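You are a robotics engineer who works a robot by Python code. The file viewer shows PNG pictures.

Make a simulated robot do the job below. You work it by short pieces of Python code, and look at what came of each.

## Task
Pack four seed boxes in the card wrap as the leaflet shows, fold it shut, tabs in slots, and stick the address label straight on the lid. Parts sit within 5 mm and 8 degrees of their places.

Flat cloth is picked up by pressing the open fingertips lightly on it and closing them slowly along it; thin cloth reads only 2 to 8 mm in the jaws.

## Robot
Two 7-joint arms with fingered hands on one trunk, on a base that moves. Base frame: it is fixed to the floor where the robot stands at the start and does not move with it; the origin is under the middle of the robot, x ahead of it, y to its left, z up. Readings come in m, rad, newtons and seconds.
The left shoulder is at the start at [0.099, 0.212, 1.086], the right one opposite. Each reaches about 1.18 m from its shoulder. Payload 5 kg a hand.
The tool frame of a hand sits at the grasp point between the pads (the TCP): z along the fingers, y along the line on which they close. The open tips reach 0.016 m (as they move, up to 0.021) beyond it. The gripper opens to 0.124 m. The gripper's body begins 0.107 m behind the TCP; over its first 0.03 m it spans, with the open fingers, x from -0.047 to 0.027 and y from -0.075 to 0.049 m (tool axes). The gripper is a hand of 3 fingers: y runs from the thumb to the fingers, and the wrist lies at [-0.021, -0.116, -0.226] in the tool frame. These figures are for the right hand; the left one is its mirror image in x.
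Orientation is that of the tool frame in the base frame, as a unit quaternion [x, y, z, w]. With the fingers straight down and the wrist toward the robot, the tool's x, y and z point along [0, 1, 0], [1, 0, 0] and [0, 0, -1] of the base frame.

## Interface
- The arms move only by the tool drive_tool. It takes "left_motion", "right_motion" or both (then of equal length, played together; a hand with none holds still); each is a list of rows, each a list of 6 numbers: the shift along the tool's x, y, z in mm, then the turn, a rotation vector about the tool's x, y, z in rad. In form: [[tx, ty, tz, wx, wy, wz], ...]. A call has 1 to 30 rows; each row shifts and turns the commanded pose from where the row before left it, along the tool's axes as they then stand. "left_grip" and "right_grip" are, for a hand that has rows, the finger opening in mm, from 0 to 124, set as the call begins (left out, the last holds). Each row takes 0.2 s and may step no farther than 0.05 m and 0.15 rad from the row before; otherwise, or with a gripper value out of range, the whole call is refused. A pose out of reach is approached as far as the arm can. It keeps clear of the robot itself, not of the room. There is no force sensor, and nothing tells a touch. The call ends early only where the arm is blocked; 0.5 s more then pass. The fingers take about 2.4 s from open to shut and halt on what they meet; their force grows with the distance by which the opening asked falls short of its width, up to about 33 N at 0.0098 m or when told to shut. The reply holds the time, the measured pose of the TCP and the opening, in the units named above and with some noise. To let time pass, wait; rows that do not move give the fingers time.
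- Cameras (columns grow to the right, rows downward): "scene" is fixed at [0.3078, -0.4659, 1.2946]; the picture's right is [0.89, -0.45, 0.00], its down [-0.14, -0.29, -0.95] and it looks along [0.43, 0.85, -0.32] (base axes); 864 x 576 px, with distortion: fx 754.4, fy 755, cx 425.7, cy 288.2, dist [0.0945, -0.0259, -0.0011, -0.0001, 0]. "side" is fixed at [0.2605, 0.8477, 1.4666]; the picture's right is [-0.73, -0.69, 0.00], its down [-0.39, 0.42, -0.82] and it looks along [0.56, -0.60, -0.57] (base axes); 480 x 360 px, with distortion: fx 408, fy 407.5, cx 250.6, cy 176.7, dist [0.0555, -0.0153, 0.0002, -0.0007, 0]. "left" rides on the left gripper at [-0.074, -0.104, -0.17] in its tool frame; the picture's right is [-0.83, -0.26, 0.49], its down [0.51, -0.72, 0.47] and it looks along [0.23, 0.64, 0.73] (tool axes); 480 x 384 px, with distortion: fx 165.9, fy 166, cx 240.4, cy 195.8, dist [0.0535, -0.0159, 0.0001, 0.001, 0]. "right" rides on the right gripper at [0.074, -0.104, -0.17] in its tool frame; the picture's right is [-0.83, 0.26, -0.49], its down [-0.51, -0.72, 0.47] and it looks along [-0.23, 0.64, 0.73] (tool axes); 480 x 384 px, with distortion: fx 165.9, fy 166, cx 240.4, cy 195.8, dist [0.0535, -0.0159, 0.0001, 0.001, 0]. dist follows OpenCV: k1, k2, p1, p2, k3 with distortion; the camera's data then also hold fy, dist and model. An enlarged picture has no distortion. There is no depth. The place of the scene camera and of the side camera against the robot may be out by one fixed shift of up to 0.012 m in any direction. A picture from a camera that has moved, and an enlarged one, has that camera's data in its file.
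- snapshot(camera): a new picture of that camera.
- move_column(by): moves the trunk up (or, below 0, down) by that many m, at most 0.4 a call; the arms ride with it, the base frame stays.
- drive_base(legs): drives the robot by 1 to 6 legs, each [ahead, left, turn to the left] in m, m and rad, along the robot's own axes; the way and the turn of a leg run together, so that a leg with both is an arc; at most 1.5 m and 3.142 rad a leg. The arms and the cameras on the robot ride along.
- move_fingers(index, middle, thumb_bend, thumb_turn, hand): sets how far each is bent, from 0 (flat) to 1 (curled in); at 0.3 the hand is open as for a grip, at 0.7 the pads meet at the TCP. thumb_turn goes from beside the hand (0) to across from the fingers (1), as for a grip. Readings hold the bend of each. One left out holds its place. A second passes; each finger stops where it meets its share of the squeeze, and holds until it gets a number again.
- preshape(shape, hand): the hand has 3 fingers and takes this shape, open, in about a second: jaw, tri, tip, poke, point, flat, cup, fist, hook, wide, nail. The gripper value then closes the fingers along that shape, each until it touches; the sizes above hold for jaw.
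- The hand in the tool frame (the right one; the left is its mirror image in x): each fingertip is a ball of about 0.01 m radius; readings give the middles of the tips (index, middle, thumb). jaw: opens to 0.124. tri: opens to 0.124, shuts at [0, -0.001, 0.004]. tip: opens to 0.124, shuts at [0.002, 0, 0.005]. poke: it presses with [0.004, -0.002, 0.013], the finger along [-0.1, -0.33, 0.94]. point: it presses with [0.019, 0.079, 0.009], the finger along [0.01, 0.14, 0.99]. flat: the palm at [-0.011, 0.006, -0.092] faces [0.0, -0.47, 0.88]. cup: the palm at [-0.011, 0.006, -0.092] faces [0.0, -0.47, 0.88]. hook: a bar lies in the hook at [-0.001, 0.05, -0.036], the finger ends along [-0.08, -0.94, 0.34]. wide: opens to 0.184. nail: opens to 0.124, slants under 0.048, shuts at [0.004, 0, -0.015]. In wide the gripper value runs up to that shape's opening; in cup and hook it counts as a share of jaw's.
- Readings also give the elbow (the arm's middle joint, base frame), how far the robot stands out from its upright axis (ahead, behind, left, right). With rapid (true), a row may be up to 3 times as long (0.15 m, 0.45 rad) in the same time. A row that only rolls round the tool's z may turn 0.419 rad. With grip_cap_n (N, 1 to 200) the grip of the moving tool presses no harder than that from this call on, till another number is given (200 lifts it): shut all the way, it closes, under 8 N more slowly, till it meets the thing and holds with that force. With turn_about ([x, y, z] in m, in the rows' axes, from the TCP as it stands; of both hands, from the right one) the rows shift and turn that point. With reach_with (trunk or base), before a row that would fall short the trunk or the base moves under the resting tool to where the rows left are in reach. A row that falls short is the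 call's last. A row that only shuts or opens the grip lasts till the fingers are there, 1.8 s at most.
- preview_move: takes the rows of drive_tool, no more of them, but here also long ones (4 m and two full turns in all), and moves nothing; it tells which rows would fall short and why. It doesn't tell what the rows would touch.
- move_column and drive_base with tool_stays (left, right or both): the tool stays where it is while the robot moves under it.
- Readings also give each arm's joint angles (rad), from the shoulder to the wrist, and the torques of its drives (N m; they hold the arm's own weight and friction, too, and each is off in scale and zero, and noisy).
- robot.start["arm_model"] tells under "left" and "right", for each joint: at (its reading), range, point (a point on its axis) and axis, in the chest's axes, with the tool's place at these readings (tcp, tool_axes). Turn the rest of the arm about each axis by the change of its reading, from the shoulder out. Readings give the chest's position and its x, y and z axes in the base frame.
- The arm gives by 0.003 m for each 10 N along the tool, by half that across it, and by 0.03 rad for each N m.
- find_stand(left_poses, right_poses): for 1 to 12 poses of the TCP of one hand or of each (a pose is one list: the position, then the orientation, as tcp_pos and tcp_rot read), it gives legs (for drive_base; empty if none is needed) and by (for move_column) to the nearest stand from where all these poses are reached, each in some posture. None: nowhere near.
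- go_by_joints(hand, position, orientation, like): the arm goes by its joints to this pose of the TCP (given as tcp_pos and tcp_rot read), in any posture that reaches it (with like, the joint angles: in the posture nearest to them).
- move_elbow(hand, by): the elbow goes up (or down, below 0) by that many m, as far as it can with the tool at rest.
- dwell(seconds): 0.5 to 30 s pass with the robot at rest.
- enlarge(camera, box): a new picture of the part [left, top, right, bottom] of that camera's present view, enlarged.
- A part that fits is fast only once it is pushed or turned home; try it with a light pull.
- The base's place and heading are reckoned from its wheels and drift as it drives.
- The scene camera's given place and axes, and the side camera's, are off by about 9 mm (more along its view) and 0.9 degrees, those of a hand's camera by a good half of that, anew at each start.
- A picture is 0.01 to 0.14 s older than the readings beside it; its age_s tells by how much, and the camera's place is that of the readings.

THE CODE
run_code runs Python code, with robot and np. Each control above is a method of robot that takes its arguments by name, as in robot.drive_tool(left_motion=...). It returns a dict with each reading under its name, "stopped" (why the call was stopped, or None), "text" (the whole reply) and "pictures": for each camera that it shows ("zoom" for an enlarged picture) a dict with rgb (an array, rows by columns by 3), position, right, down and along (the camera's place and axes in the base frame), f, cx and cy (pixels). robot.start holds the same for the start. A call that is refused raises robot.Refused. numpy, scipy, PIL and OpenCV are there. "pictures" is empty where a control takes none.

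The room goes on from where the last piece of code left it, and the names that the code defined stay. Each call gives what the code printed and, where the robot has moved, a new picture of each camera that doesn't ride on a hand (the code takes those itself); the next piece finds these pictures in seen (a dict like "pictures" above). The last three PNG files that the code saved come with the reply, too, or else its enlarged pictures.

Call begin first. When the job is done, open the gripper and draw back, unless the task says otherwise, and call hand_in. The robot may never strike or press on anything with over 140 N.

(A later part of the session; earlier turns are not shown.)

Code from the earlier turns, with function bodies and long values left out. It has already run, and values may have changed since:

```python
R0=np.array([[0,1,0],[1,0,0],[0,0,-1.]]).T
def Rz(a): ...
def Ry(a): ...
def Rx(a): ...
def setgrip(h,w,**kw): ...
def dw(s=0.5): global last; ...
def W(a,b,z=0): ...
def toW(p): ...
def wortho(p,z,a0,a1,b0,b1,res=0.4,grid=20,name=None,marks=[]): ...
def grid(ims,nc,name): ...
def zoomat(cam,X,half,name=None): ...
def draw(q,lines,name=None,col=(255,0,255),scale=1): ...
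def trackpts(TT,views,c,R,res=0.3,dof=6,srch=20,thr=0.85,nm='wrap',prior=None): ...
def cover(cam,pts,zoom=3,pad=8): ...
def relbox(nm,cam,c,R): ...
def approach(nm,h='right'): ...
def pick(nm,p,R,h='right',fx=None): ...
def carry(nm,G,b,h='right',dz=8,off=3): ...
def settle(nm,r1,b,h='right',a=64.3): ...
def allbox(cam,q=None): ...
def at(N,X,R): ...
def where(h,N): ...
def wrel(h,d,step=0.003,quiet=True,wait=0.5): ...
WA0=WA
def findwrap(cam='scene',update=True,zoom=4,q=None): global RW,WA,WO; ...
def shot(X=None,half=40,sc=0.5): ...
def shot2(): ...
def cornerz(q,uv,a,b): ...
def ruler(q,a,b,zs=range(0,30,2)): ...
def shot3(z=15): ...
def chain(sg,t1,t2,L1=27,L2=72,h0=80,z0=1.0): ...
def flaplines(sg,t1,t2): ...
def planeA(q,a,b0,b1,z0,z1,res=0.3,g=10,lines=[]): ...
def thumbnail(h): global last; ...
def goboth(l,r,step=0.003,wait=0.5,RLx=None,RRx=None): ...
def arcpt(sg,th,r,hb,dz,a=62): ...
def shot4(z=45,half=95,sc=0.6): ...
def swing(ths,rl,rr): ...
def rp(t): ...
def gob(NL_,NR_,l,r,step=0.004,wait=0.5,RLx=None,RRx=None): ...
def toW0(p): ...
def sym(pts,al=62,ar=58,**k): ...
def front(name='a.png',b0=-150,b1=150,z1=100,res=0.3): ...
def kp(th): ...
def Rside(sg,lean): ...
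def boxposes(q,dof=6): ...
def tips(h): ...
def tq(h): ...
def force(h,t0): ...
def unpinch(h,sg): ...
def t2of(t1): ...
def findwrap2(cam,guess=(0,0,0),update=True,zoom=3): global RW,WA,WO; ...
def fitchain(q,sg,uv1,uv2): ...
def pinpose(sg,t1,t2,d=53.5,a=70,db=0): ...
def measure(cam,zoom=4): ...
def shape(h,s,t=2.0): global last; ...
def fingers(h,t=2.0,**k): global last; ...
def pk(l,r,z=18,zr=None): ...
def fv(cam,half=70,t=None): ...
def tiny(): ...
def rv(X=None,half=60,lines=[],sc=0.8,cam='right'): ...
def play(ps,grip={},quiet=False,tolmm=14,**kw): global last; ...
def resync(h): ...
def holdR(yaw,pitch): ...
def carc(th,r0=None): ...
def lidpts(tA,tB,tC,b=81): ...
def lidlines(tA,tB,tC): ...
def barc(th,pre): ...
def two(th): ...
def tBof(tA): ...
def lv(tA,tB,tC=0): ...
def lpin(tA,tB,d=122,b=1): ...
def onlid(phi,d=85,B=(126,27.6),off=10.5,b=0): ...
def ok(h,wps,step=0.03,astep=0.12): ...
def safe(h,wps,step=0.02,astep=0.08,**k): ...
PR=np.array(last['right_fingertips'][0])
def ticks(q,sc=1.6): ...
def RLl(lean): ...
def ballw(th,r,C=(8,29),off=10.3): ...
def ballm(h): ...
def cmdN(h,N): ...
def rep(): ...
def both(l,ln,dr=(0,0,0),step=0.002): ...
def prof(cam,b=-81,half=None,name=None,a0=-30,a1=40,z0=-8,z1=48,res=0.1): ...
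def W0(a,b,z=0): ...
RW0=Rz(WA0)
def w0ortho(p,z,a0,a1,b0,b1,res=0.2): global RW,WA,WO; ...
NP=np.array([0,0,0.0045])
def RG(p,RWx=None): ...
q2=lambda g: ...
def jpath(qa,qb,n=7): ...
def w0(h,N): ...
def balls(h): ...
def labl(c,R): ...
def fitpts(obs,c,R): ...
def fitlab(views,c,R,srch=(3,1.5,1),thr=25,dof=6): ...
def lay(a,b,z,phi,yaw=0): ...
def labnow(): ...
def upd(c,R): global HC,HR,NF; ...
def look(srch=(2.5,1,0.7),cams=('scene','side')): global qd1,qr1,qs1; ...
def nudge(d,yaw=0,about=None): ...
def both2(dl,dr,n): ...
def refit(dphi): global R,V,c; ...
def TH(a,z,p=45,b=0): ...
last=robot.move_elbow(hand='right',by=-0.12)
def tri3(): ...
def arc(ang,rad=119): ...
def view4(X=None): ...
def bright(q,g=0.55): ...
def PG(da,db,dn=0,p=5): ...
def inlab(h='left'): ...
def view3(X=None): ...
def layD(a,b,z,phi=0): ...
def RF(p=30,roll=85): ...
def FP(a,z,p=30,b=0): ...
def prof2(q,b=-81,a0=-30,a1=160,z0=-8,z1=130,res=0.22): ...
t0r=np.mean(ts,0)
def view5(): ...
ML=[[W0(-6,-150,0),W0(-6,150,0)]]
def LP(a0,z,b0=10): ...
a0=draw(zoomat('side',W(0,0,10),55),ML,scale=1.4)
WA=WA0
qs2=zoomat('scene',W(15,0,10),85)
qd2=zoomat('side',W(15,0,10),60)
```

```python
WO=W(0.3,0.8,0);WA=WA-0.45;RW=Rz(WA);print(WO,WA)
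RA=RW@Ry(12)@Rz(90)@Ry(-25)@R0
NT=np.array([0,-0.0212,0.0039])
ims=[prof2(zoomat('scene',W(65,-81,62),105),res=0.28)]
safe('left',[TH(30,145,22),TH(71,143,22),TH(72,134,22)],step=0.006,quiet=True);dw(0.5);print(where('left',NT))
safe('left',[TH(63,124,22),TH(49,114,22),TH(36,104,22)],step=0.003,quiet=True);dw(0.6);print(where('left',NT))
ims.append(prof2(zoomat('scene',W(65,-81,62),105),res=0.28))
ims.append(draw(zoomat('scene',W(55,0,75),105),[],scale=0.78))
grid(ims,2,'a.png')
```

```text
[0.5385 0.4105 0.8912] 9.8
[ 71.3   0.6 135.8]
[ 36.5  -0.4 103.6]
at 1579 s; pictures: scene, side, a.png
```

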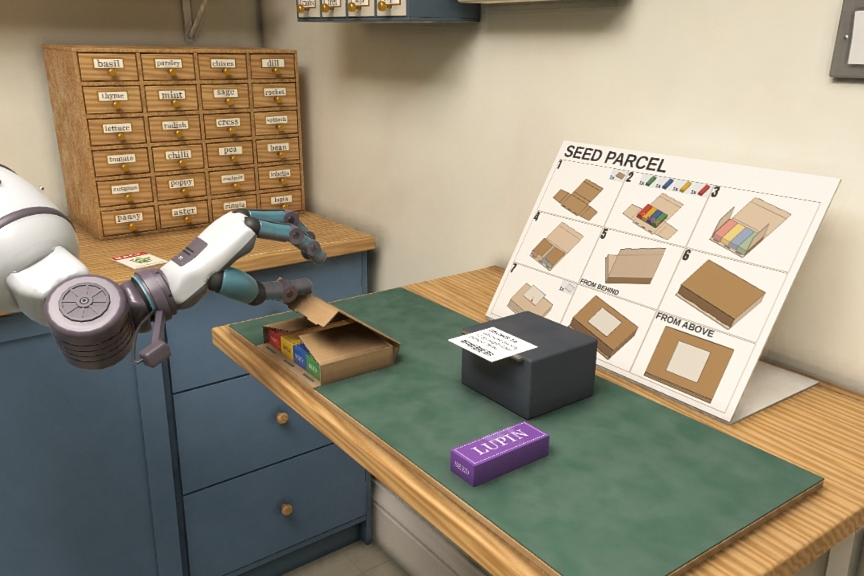

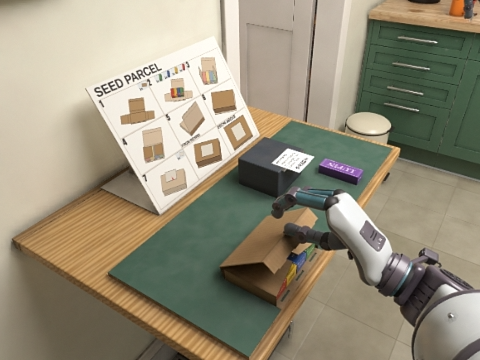

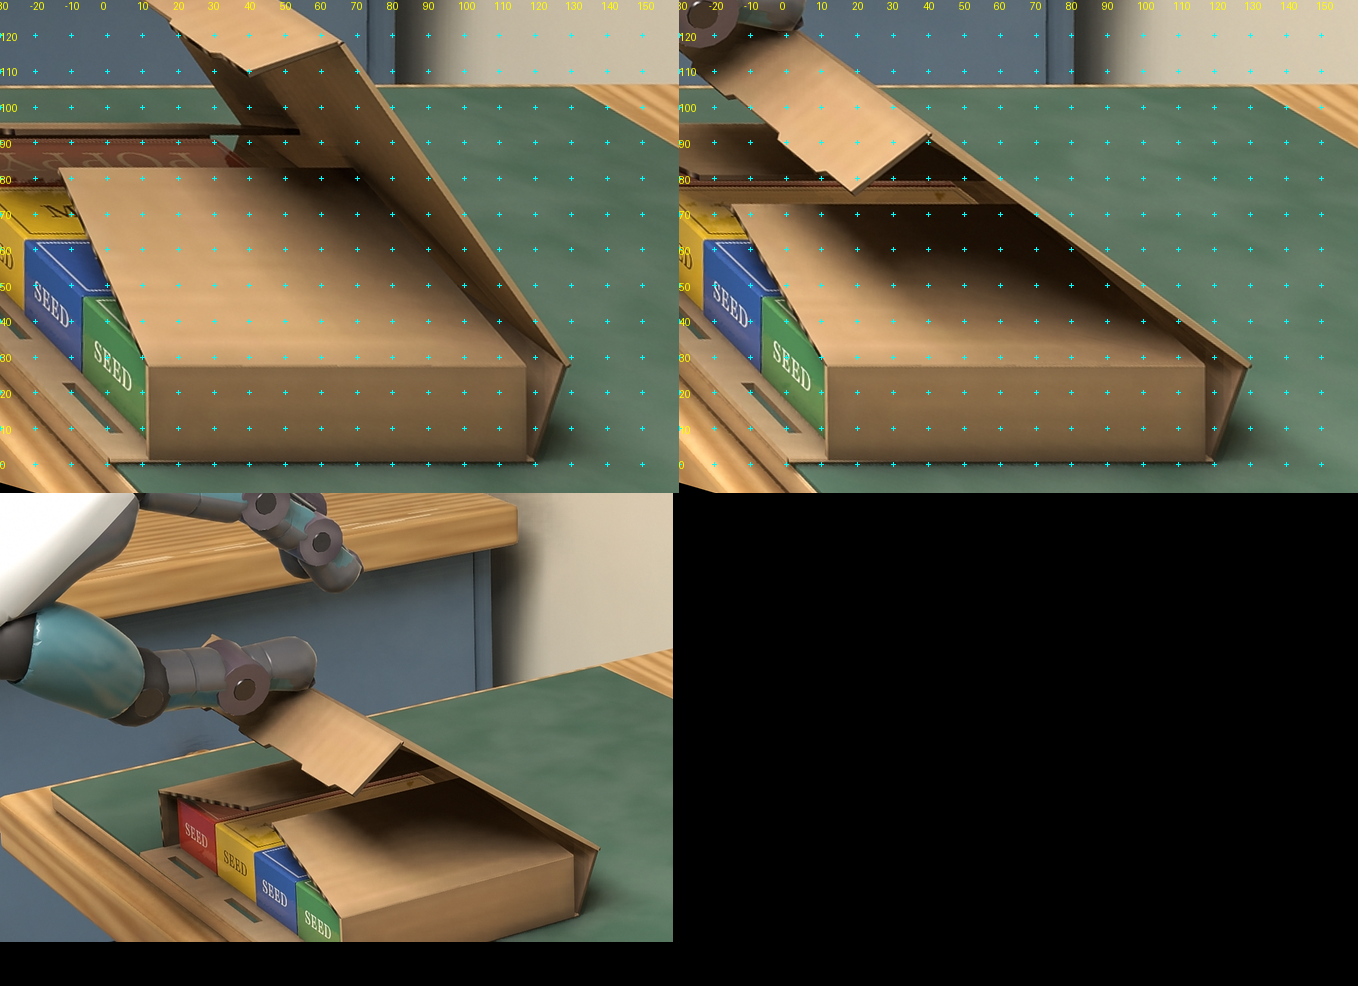

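```python
print(where('left',NT), balls('left'))
```

```text
[ 36.5  -0.4 103.6] [[array([0.5919, 0.412 , 1.0325])], [array([0.5882, 0.435 , 1.0337])], [array([0.5741, 0.4162, 0.9942])]]
at 1579 s; pictures: none, as the robot has not moved
```

```python
qs=zoomat('scene',W(60,-81,50),110); qd=zoomat('side',W(55,81,45),70)
grid([prof2(qs,-81),prof2(qd,81)],2,'a.png')
grid([rv(W(50,0,40),100,[],1.3,'left'),draw(zoomat('scene',W(55,0,50),130),[],scale=0.9)],2,'b.png')
print(last.keys())
print([toW(b[0]).round(1) for b in balls('left')])
```

```text
dict_keys(['stopped', 'text', 'time', 'left_tcp_pos', 'left_tcp_rot', 'left_gripper_width', 'left_shape', 'left_bend', 'left_fingertips', 'left_joint angles', 'left_joint torques', 'left_elbow', 'right_tcp_pos', 'right_tcp_rot', 'right_gripper_width', 'right_shape', 'right_bend', 'right_fingertips', 'right_joint angles', 'right_joint torques', 'right_elbow', 'trunk travel left (down, up)', 'robot x, y, heading', 'stands out', 'chest position', 'chest axes', 'pictures'])
[array([ 52.9,  -7.6, 141.3]), array([ 53.1,  15.6, 142.5]), array([ 36.1,  -0.4, 103. ])]
at 1579 s; pictures: a.png, b.png
```

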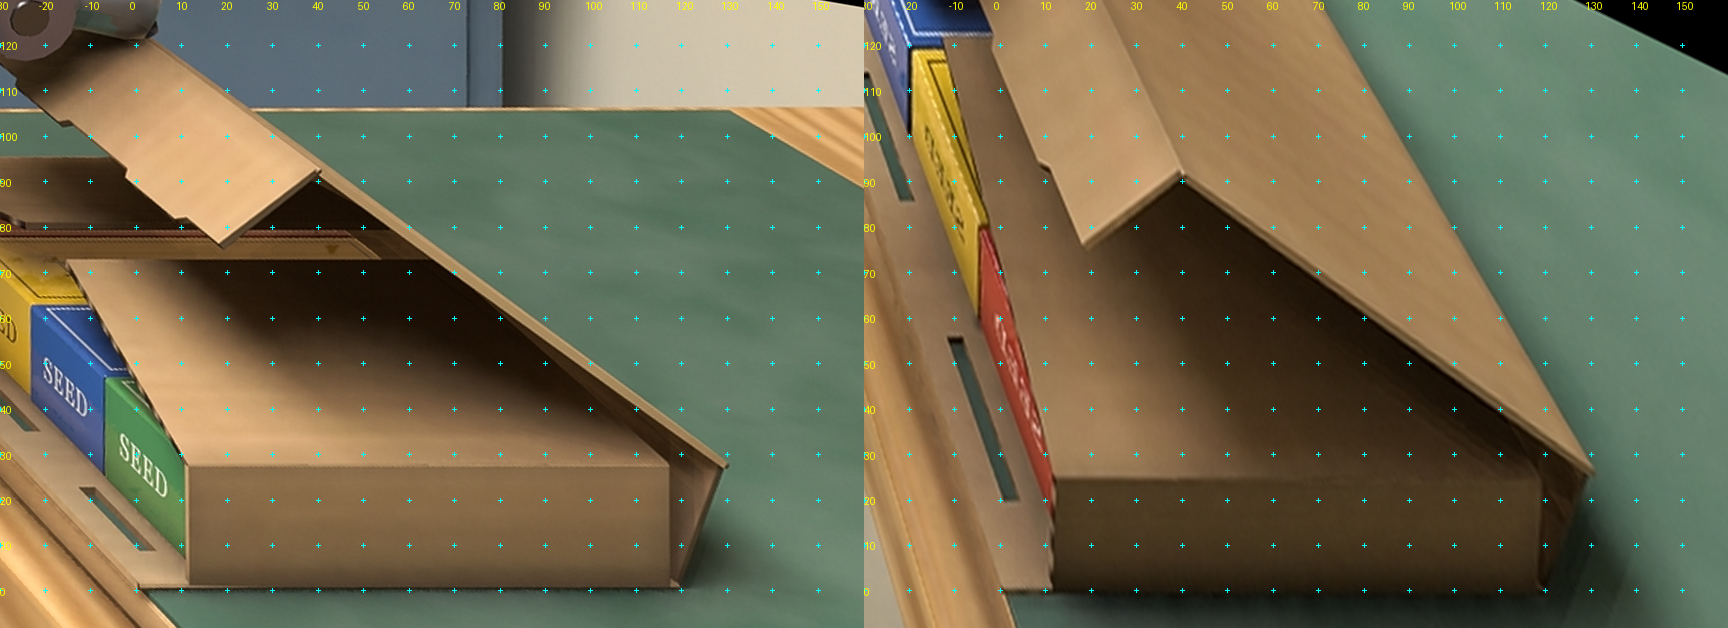

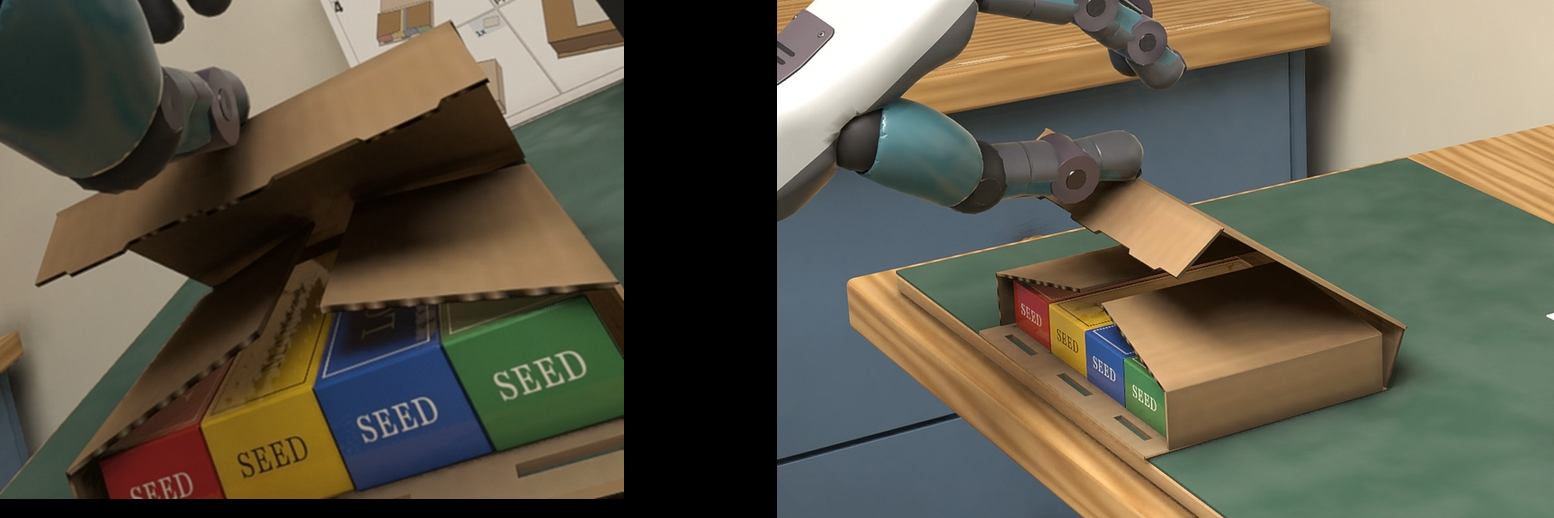

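```python
safe('left',[TH(30,94,28),TH(24,84,34)],0.004,0.03,quiet=True);dw(0.5)
print(where('left',NT))
qs=zoomat('scene',W(60,-81,50),110); qd=zoomat('side',W(55,81,45),70)
grid([prof2(qs,-81),prof2(qd,81)],2,'a.png')
```

```text
[23.5 -0.4 85.2]
at 1582 s; pictures: scene, side, a.png
```

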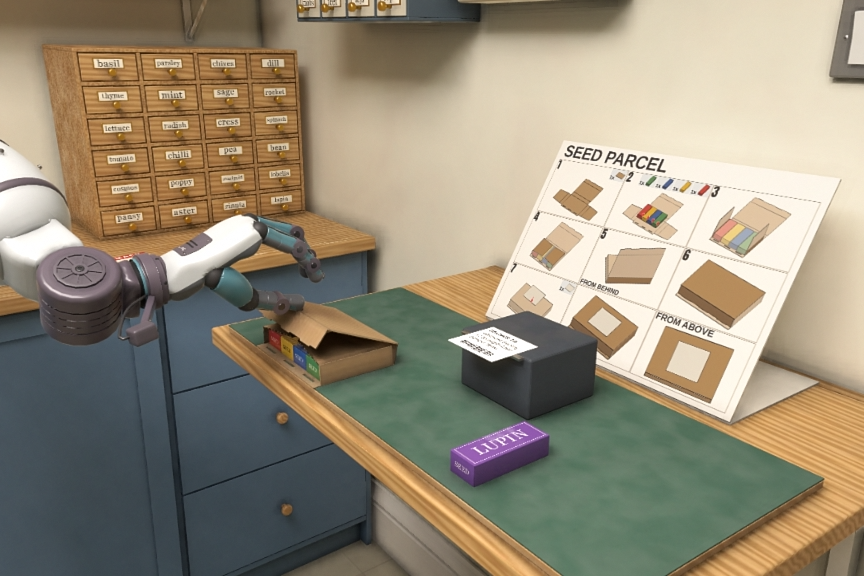

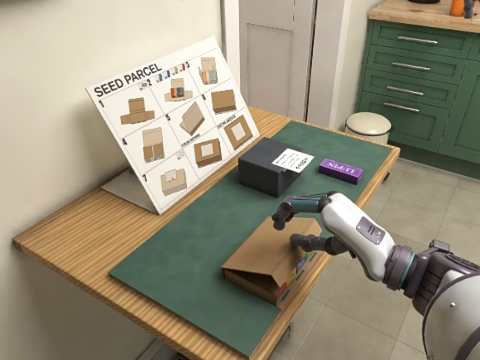

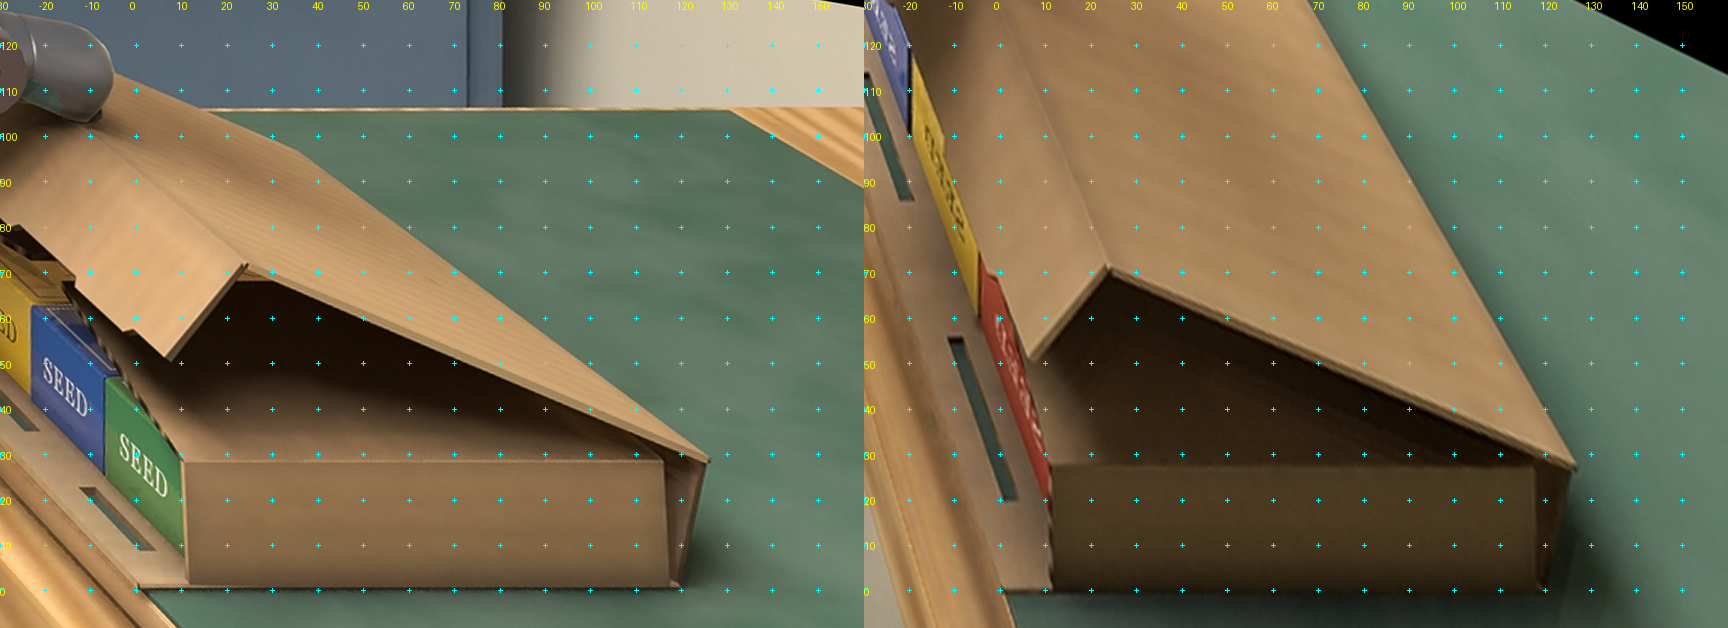

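```python
safe('left',[TH(18.5,75,38),TH(14,66,42)],0.003,0.03,quiet=True);dw(0.5)
print(where('left',NT))
qs=zoomat('scene',W(60,-81,50),110); qd=zoomat('side',W(55,81,45),70)
grid([prof2(qs,-81,z1=110),prof2(qd,81,z1=110)],2,'a.png')
```

```text
[13.8 -0.7 65.1]
at 1585 s; pictures: scene, side, a.png
```

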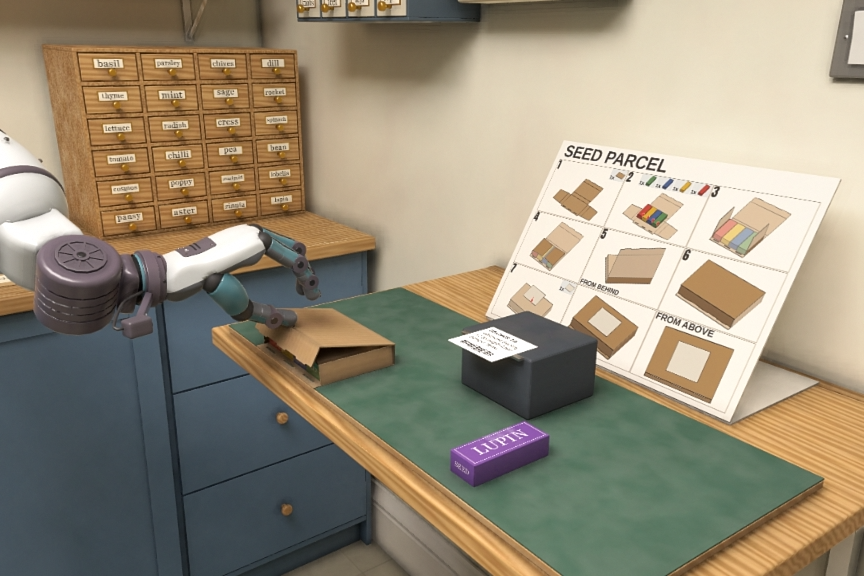

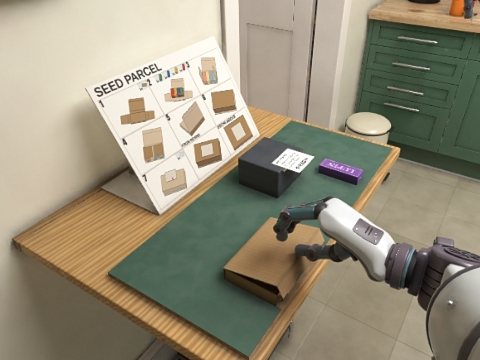

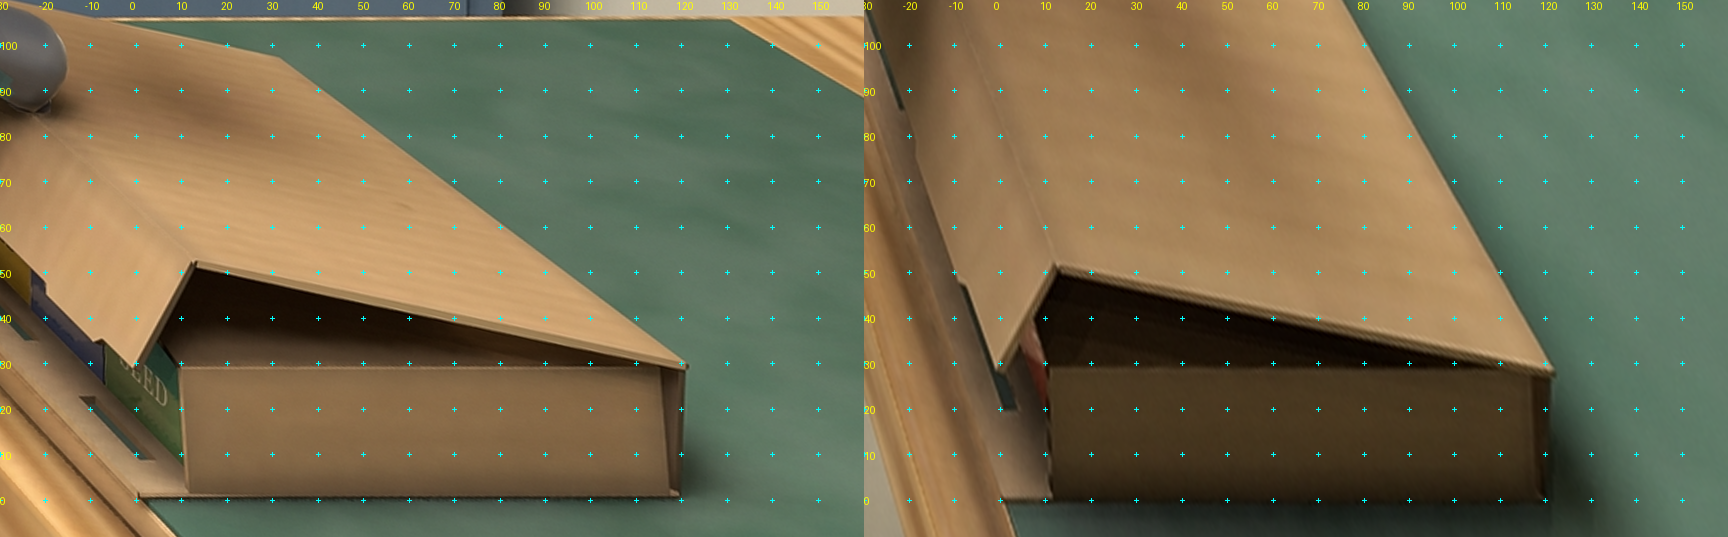

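```python
r=safe('right',[(np.array([0.66,-0.1,1.22]),Rz(30)@R0), at(PR,W(150,-130,220),RW@Rz(75)@Ry(-15)@R0), at(PR,W(160,-20,130),RA)],0.03,0.1,quiet=True)
resync('right');dw(0.5)
safe('right',[at(PR,W(128,-10,70),RA),at(PR,W(124,-10,50),RA)],0.01,0.05,quiet=True);dw(0.6)
print(where('right',PR),[toW(b[0]).round(1) for b in balls('right')],last['right_elbow'])
view5()
```

```text
resync right [ 0.1 -2.6  0.2]
[125.2 -11.6  48.6] [array([125.8, -11. ,  47.9]), array([153. , -41.9,  96.4]), array([130.5, -38.6,  94.4])] [0.5111, -0.1334, 1.1327]
at 1595 s; pictures: scene, side, a.png
```

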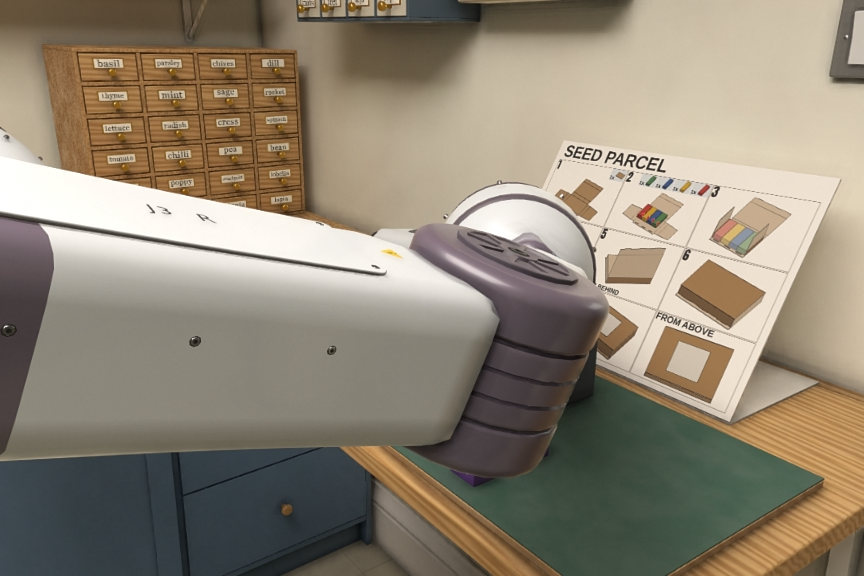

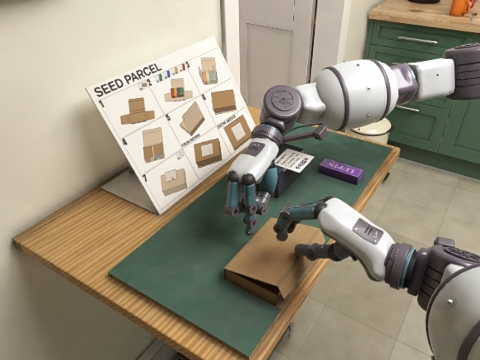

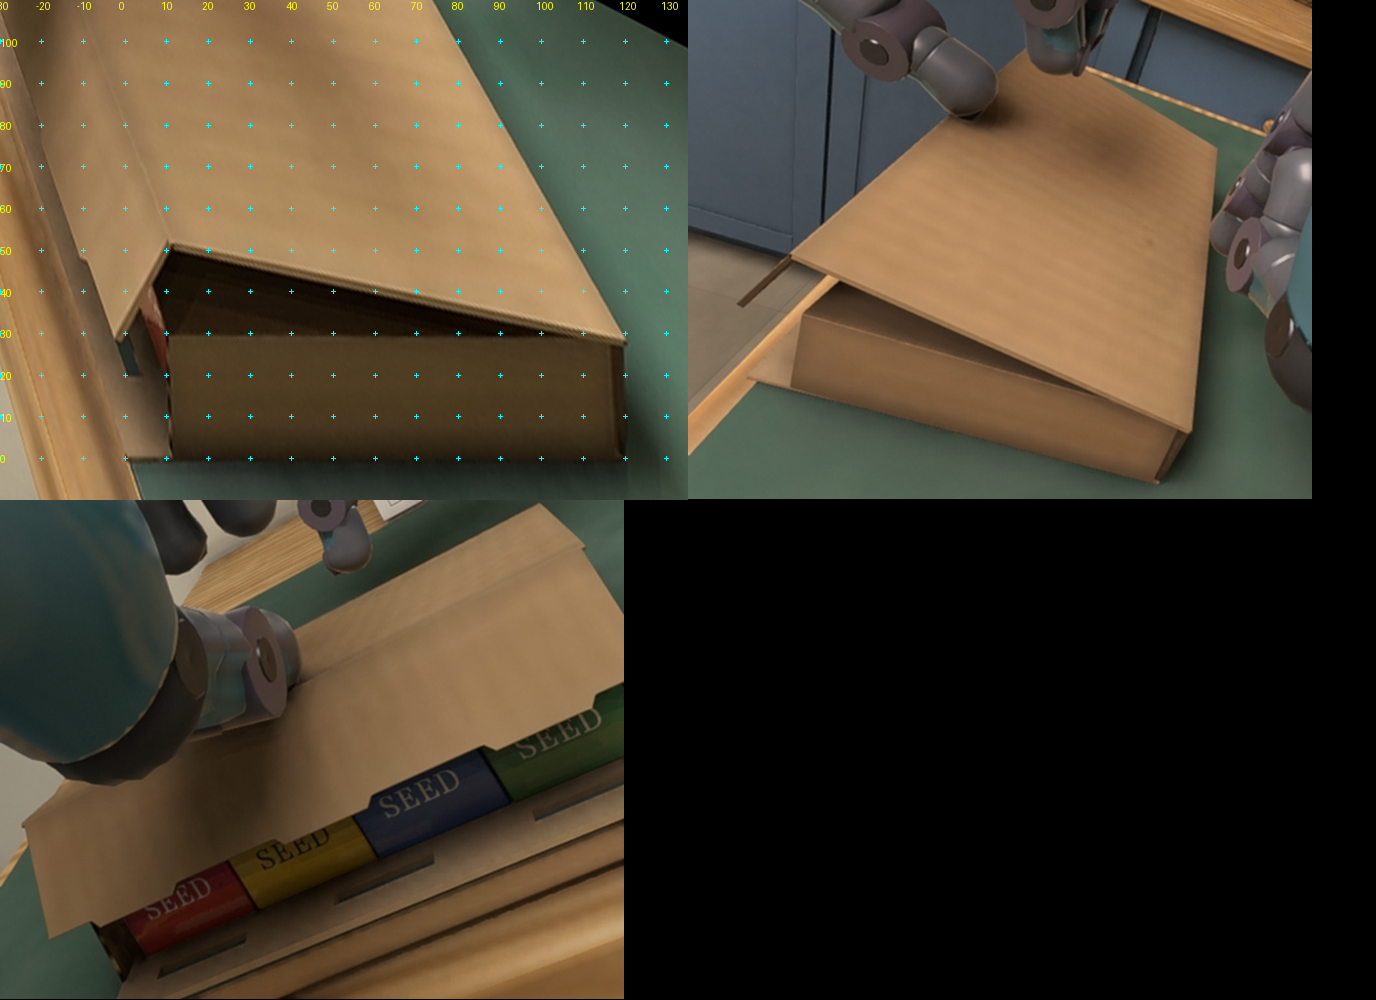

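```python
wrel('right',[-3.5,0,-3]);dw(0.3);t0r=tq('right');print(where('right',PR))
for i in range(10):
    wrel('right',[0,0,-1.3],wait=0.5);f=force('right',t0r);print(where('right',PR),f)
    if abs(f[2])>6: break
print(where('left',NT))
view5()
```

```text
Traceback (most recent call last):
  File "code211", line 1, in <module>
    wrel('right',[-3.5,0,-3]);dw(0.3);t0r=tq('right');print(where('right',PR))
                              ~~^^^^^
  File "code9", line 4, in dw
    last=robot.dwell(seconds=s); return last
Refused: 0.3 is not a number from 0.5 to 30
at 1597 s; pictures: scene, side
```

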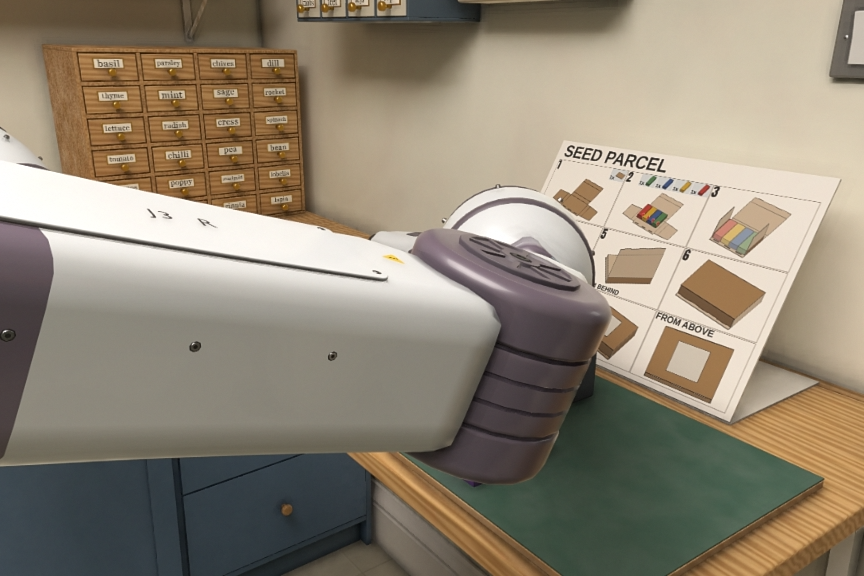

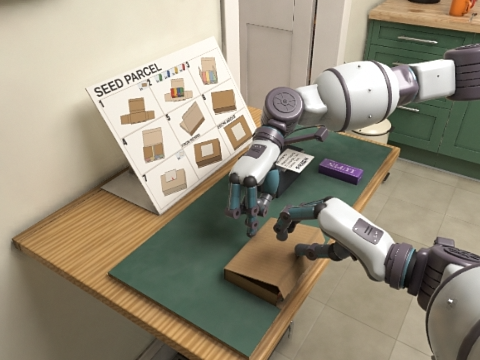

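```python
dw(0.5);t0r=tq('right');print(where('right',PR))
for i in range(10):
    wrel('right',[0,0,-1.3],wait=0.5);f=force('right',t0r);print(where('right',PR),f)
    if abs(f[2])>6: break
print(where('left',NT))
view5()
```

```text
[122.1 -10.   45.5]
[119.8 -11.1  45.7] [-0.1  0.1  0.3]
[119.8 -11.1  44.2] [ 0.6  0.3 -0.9]
[118.7 -10.9  42.4] [-0.5 -0.5  0.2]
[119.4  -9.3  41.8] [ 0.5 -0.3  0.7]
[119.2  -9.3  41.3] [-0.5 -1.   2.2]
[120.4  -9.9  40.2] [ 0.9 -0.3  3.9]
[120.4  -9.1  39.8] [ 0.1 -1.3  9.3]
[12.5 -1.1 65.7]
at 1606 s; pictures: scene, side, a.png
```

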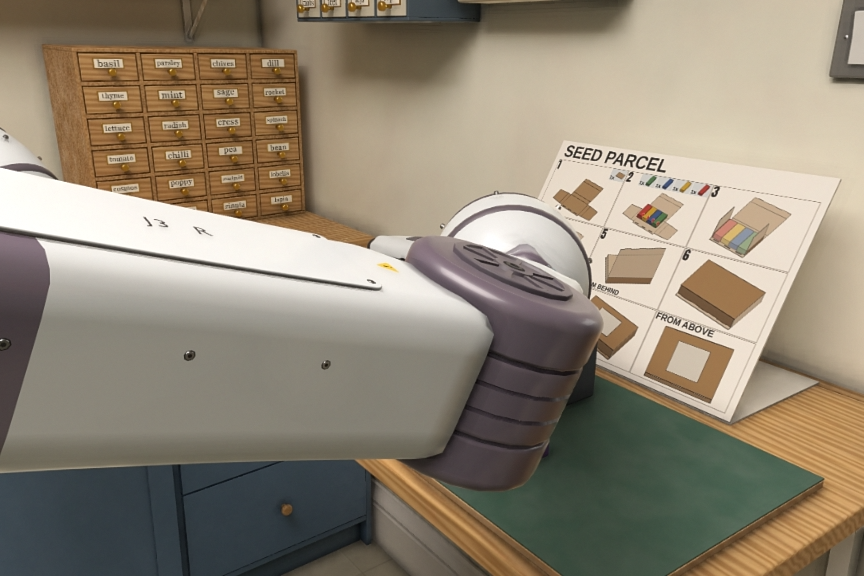

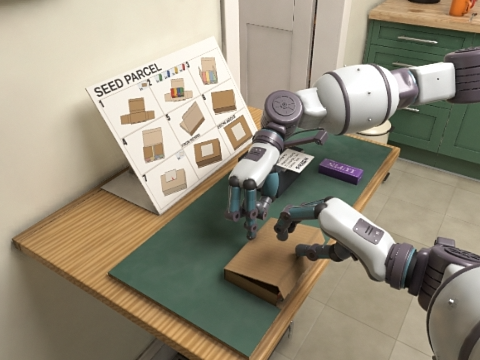

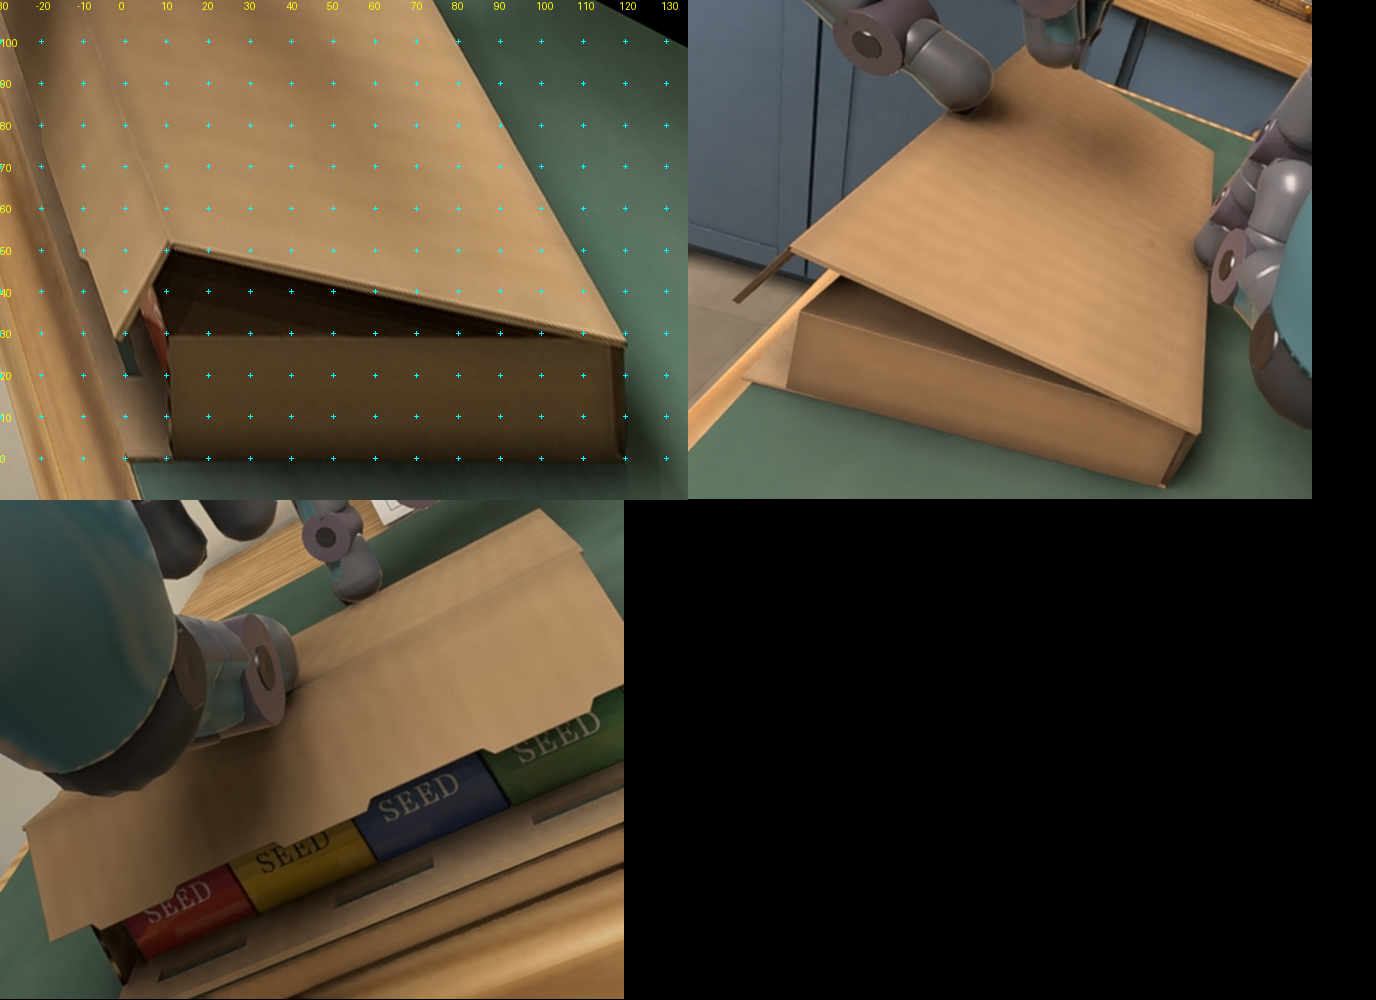

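```python
safe('left',[TH(10,58,46),TH(6,50,50),TH(-1,46,50)],0.003,0.03,quiet=True);dw(0.5)
print(where('left',NT),[toW(b[0]).round(1) for b in balls('left')],force('right',t0r))
view5()
```

```text
[-0.9 -1.  46.4] [array([31.4, -8.5, 71.9]), array([32.3, 14.7, 72.9]), array([-1.5, -1. , 47.3])] [3.  3.4 8.1]
at 1610 s; pictures: scene, side, a.png
```

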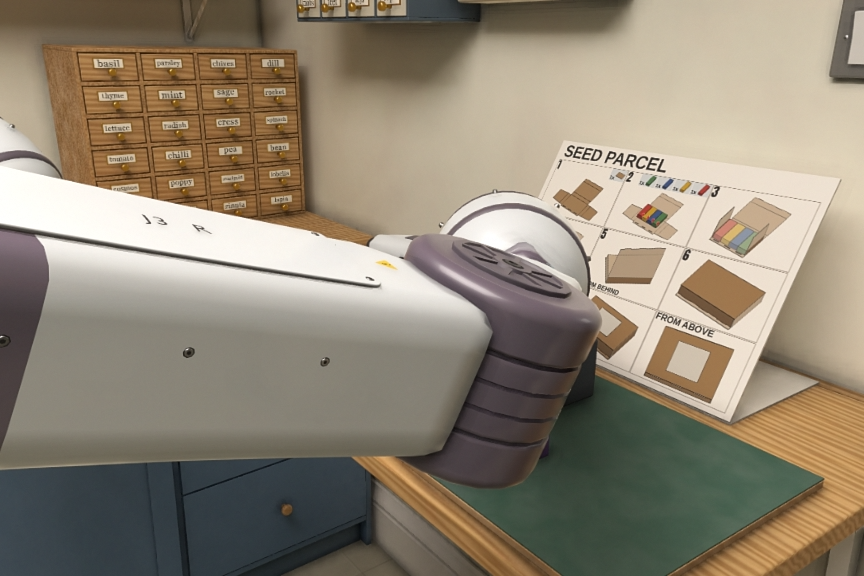

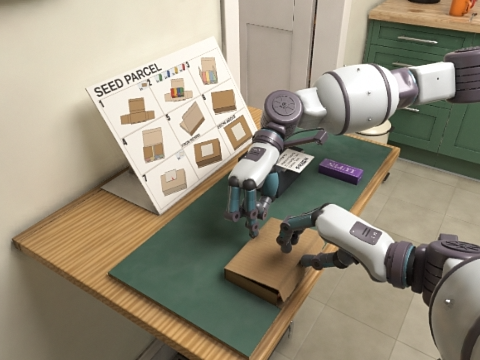

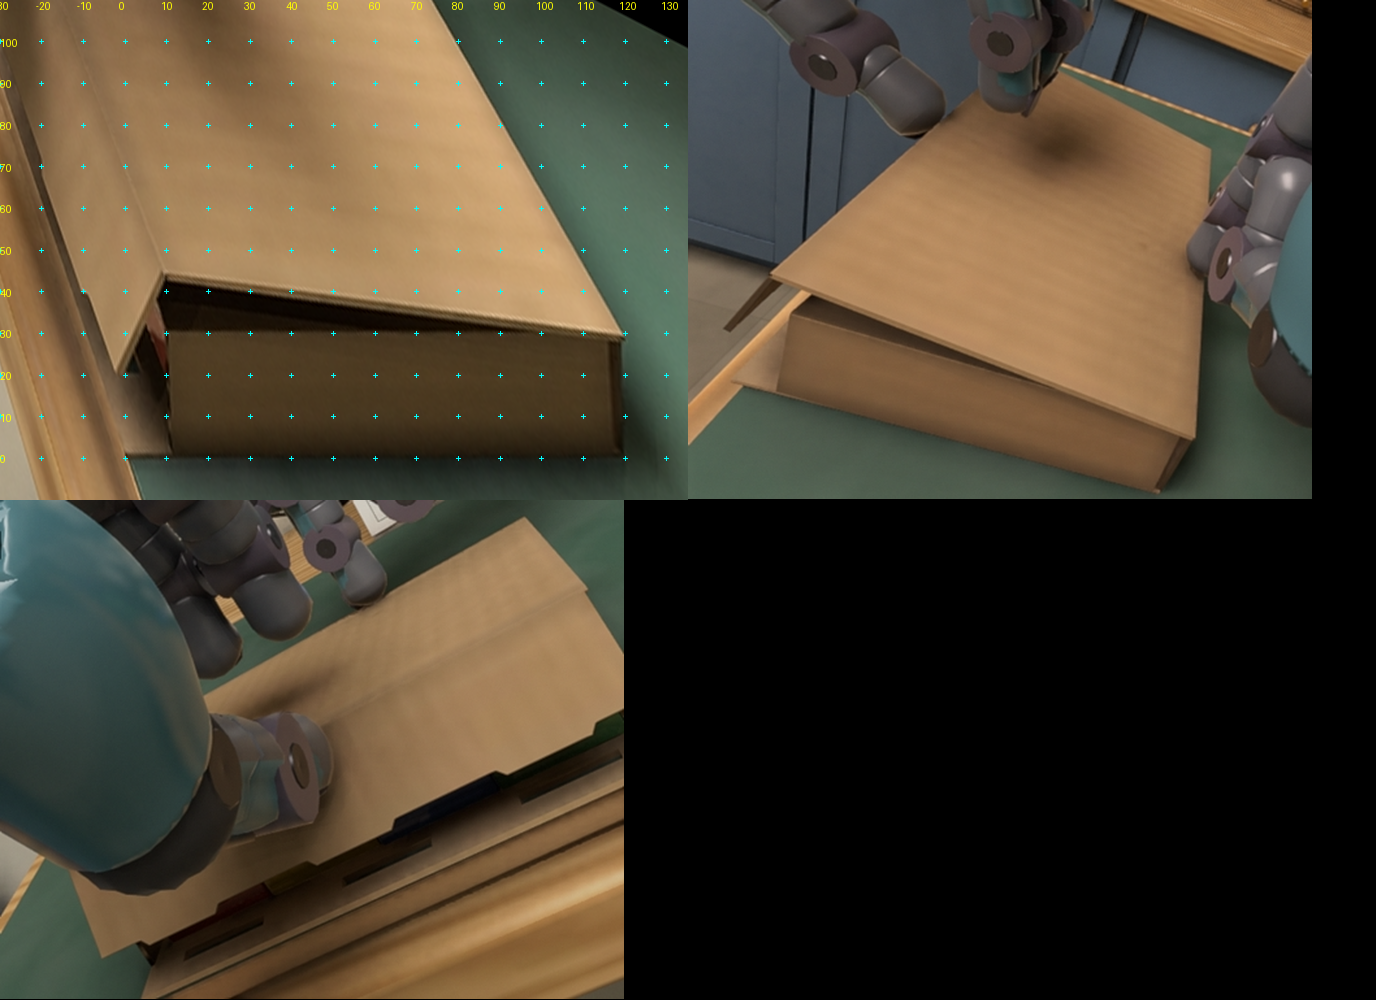

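```python
safe('left',[TH(-7,42,50),TH(-11,36,50),TH(-12.5,30,50)],0.003,0.03,quiet=True);dw(0.5)
print(where('left',NT),[toW(b[0]).round(1) for b in balls('left')],force('right',t0r))
def view6(half=45):
    qd=zoomat('side',W(20,81,25),half)
    qr=zoomat('right',W(15,-81,20),half)
    grid([prof2(qd,b=81,a0=-25,a1=60,z0=-8,z1=62,res=0.12),prof2(qr,b=-81,a0=-25,a1=60,z0=-8,z1=62,res=0.12),rv(W(8,-10,18),60,[],1.45,'left'),rv(W(50,-50,40),100,[],1.2,'right')],2,'a.png')
view6()
```

```text
[-12.3  -1.7  29.6] [array([19.9, -9.2, 55.1]), array([20.9, 14. , 56.2]), array([-12.8,  -1.7,  30.4])] [1.8 2.5 8.4]
at 1612 s; pictures: scene, side, a.png
```

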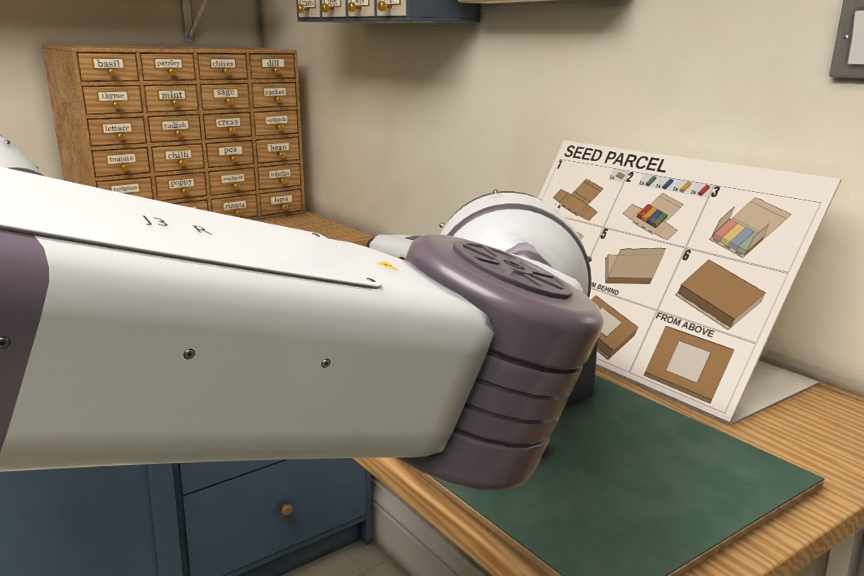

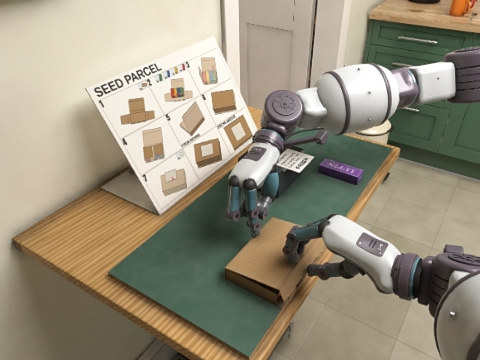

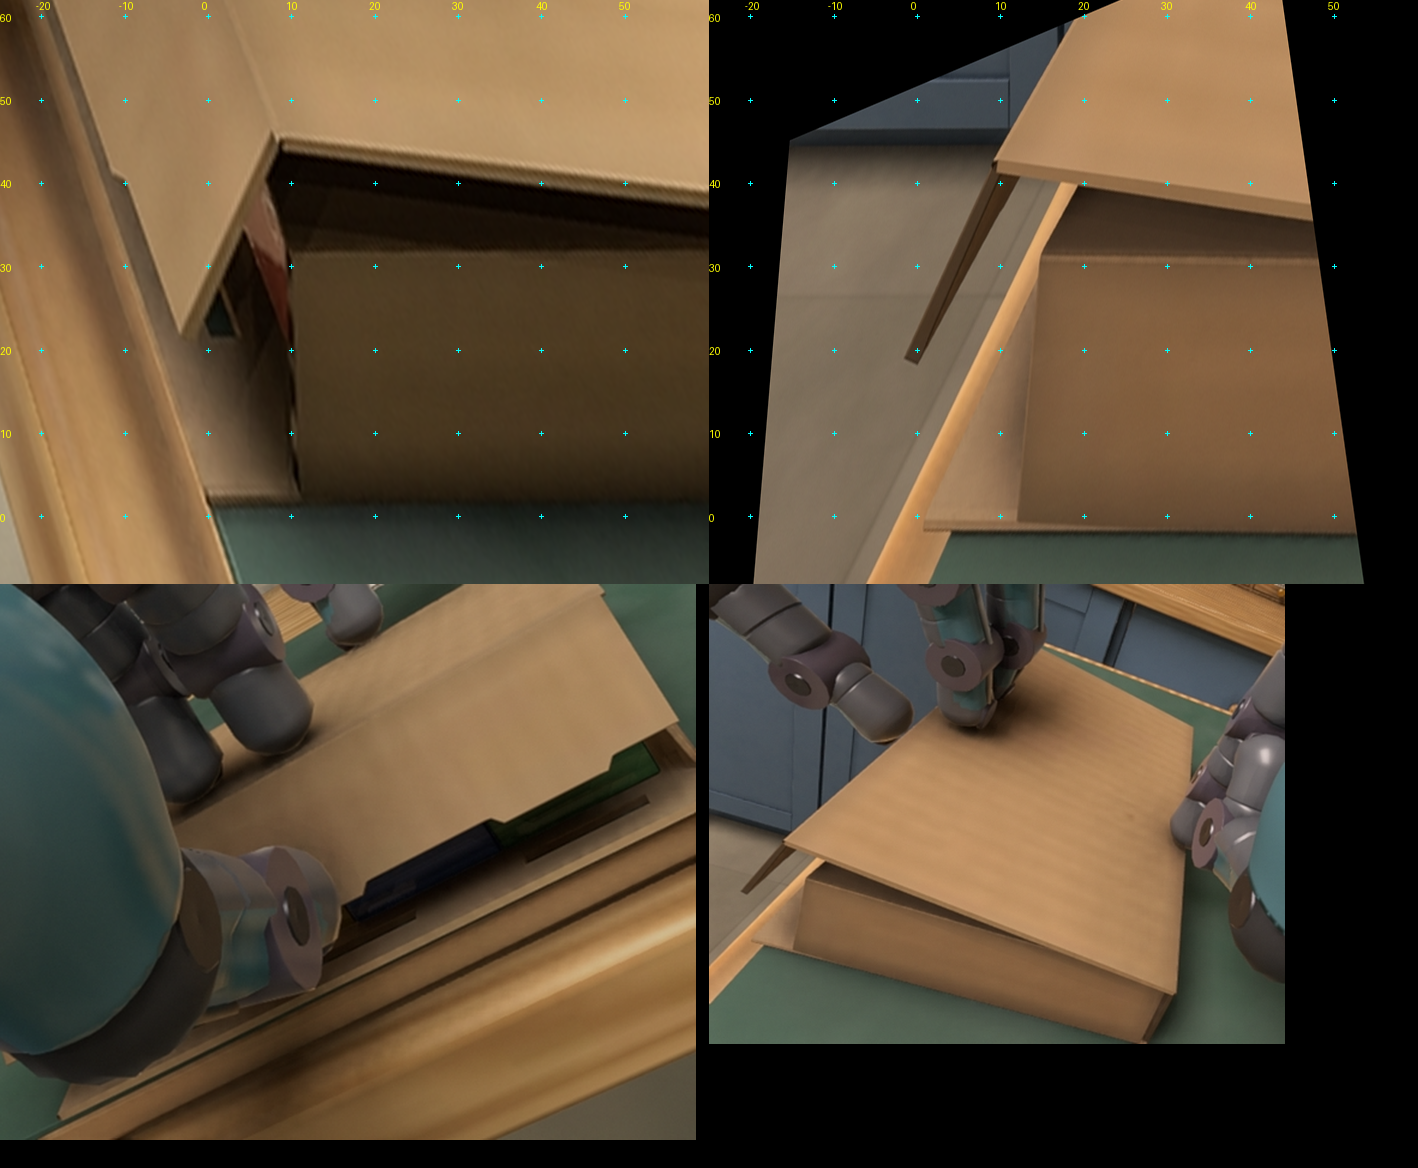

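```python
safe('left',[TH(-13,20.3,50),TH(-8,20.3,50)],0.002,0.03,quiet=True);dw(0.5)
print(where('left',NT),[toW(b[0]).round(1) for b in balls('left')],force('right',t0r))
view6()
```

```text
[-8.1 -0.  19.7] [array([24.2, -7.6, 45.2]), array([24.1, 15.9, 45.4]), array([-8.6, -0. , 20.6])] [0.4 0.5 9.1]
at 1615 s; pictures: scene, side, a.png
```

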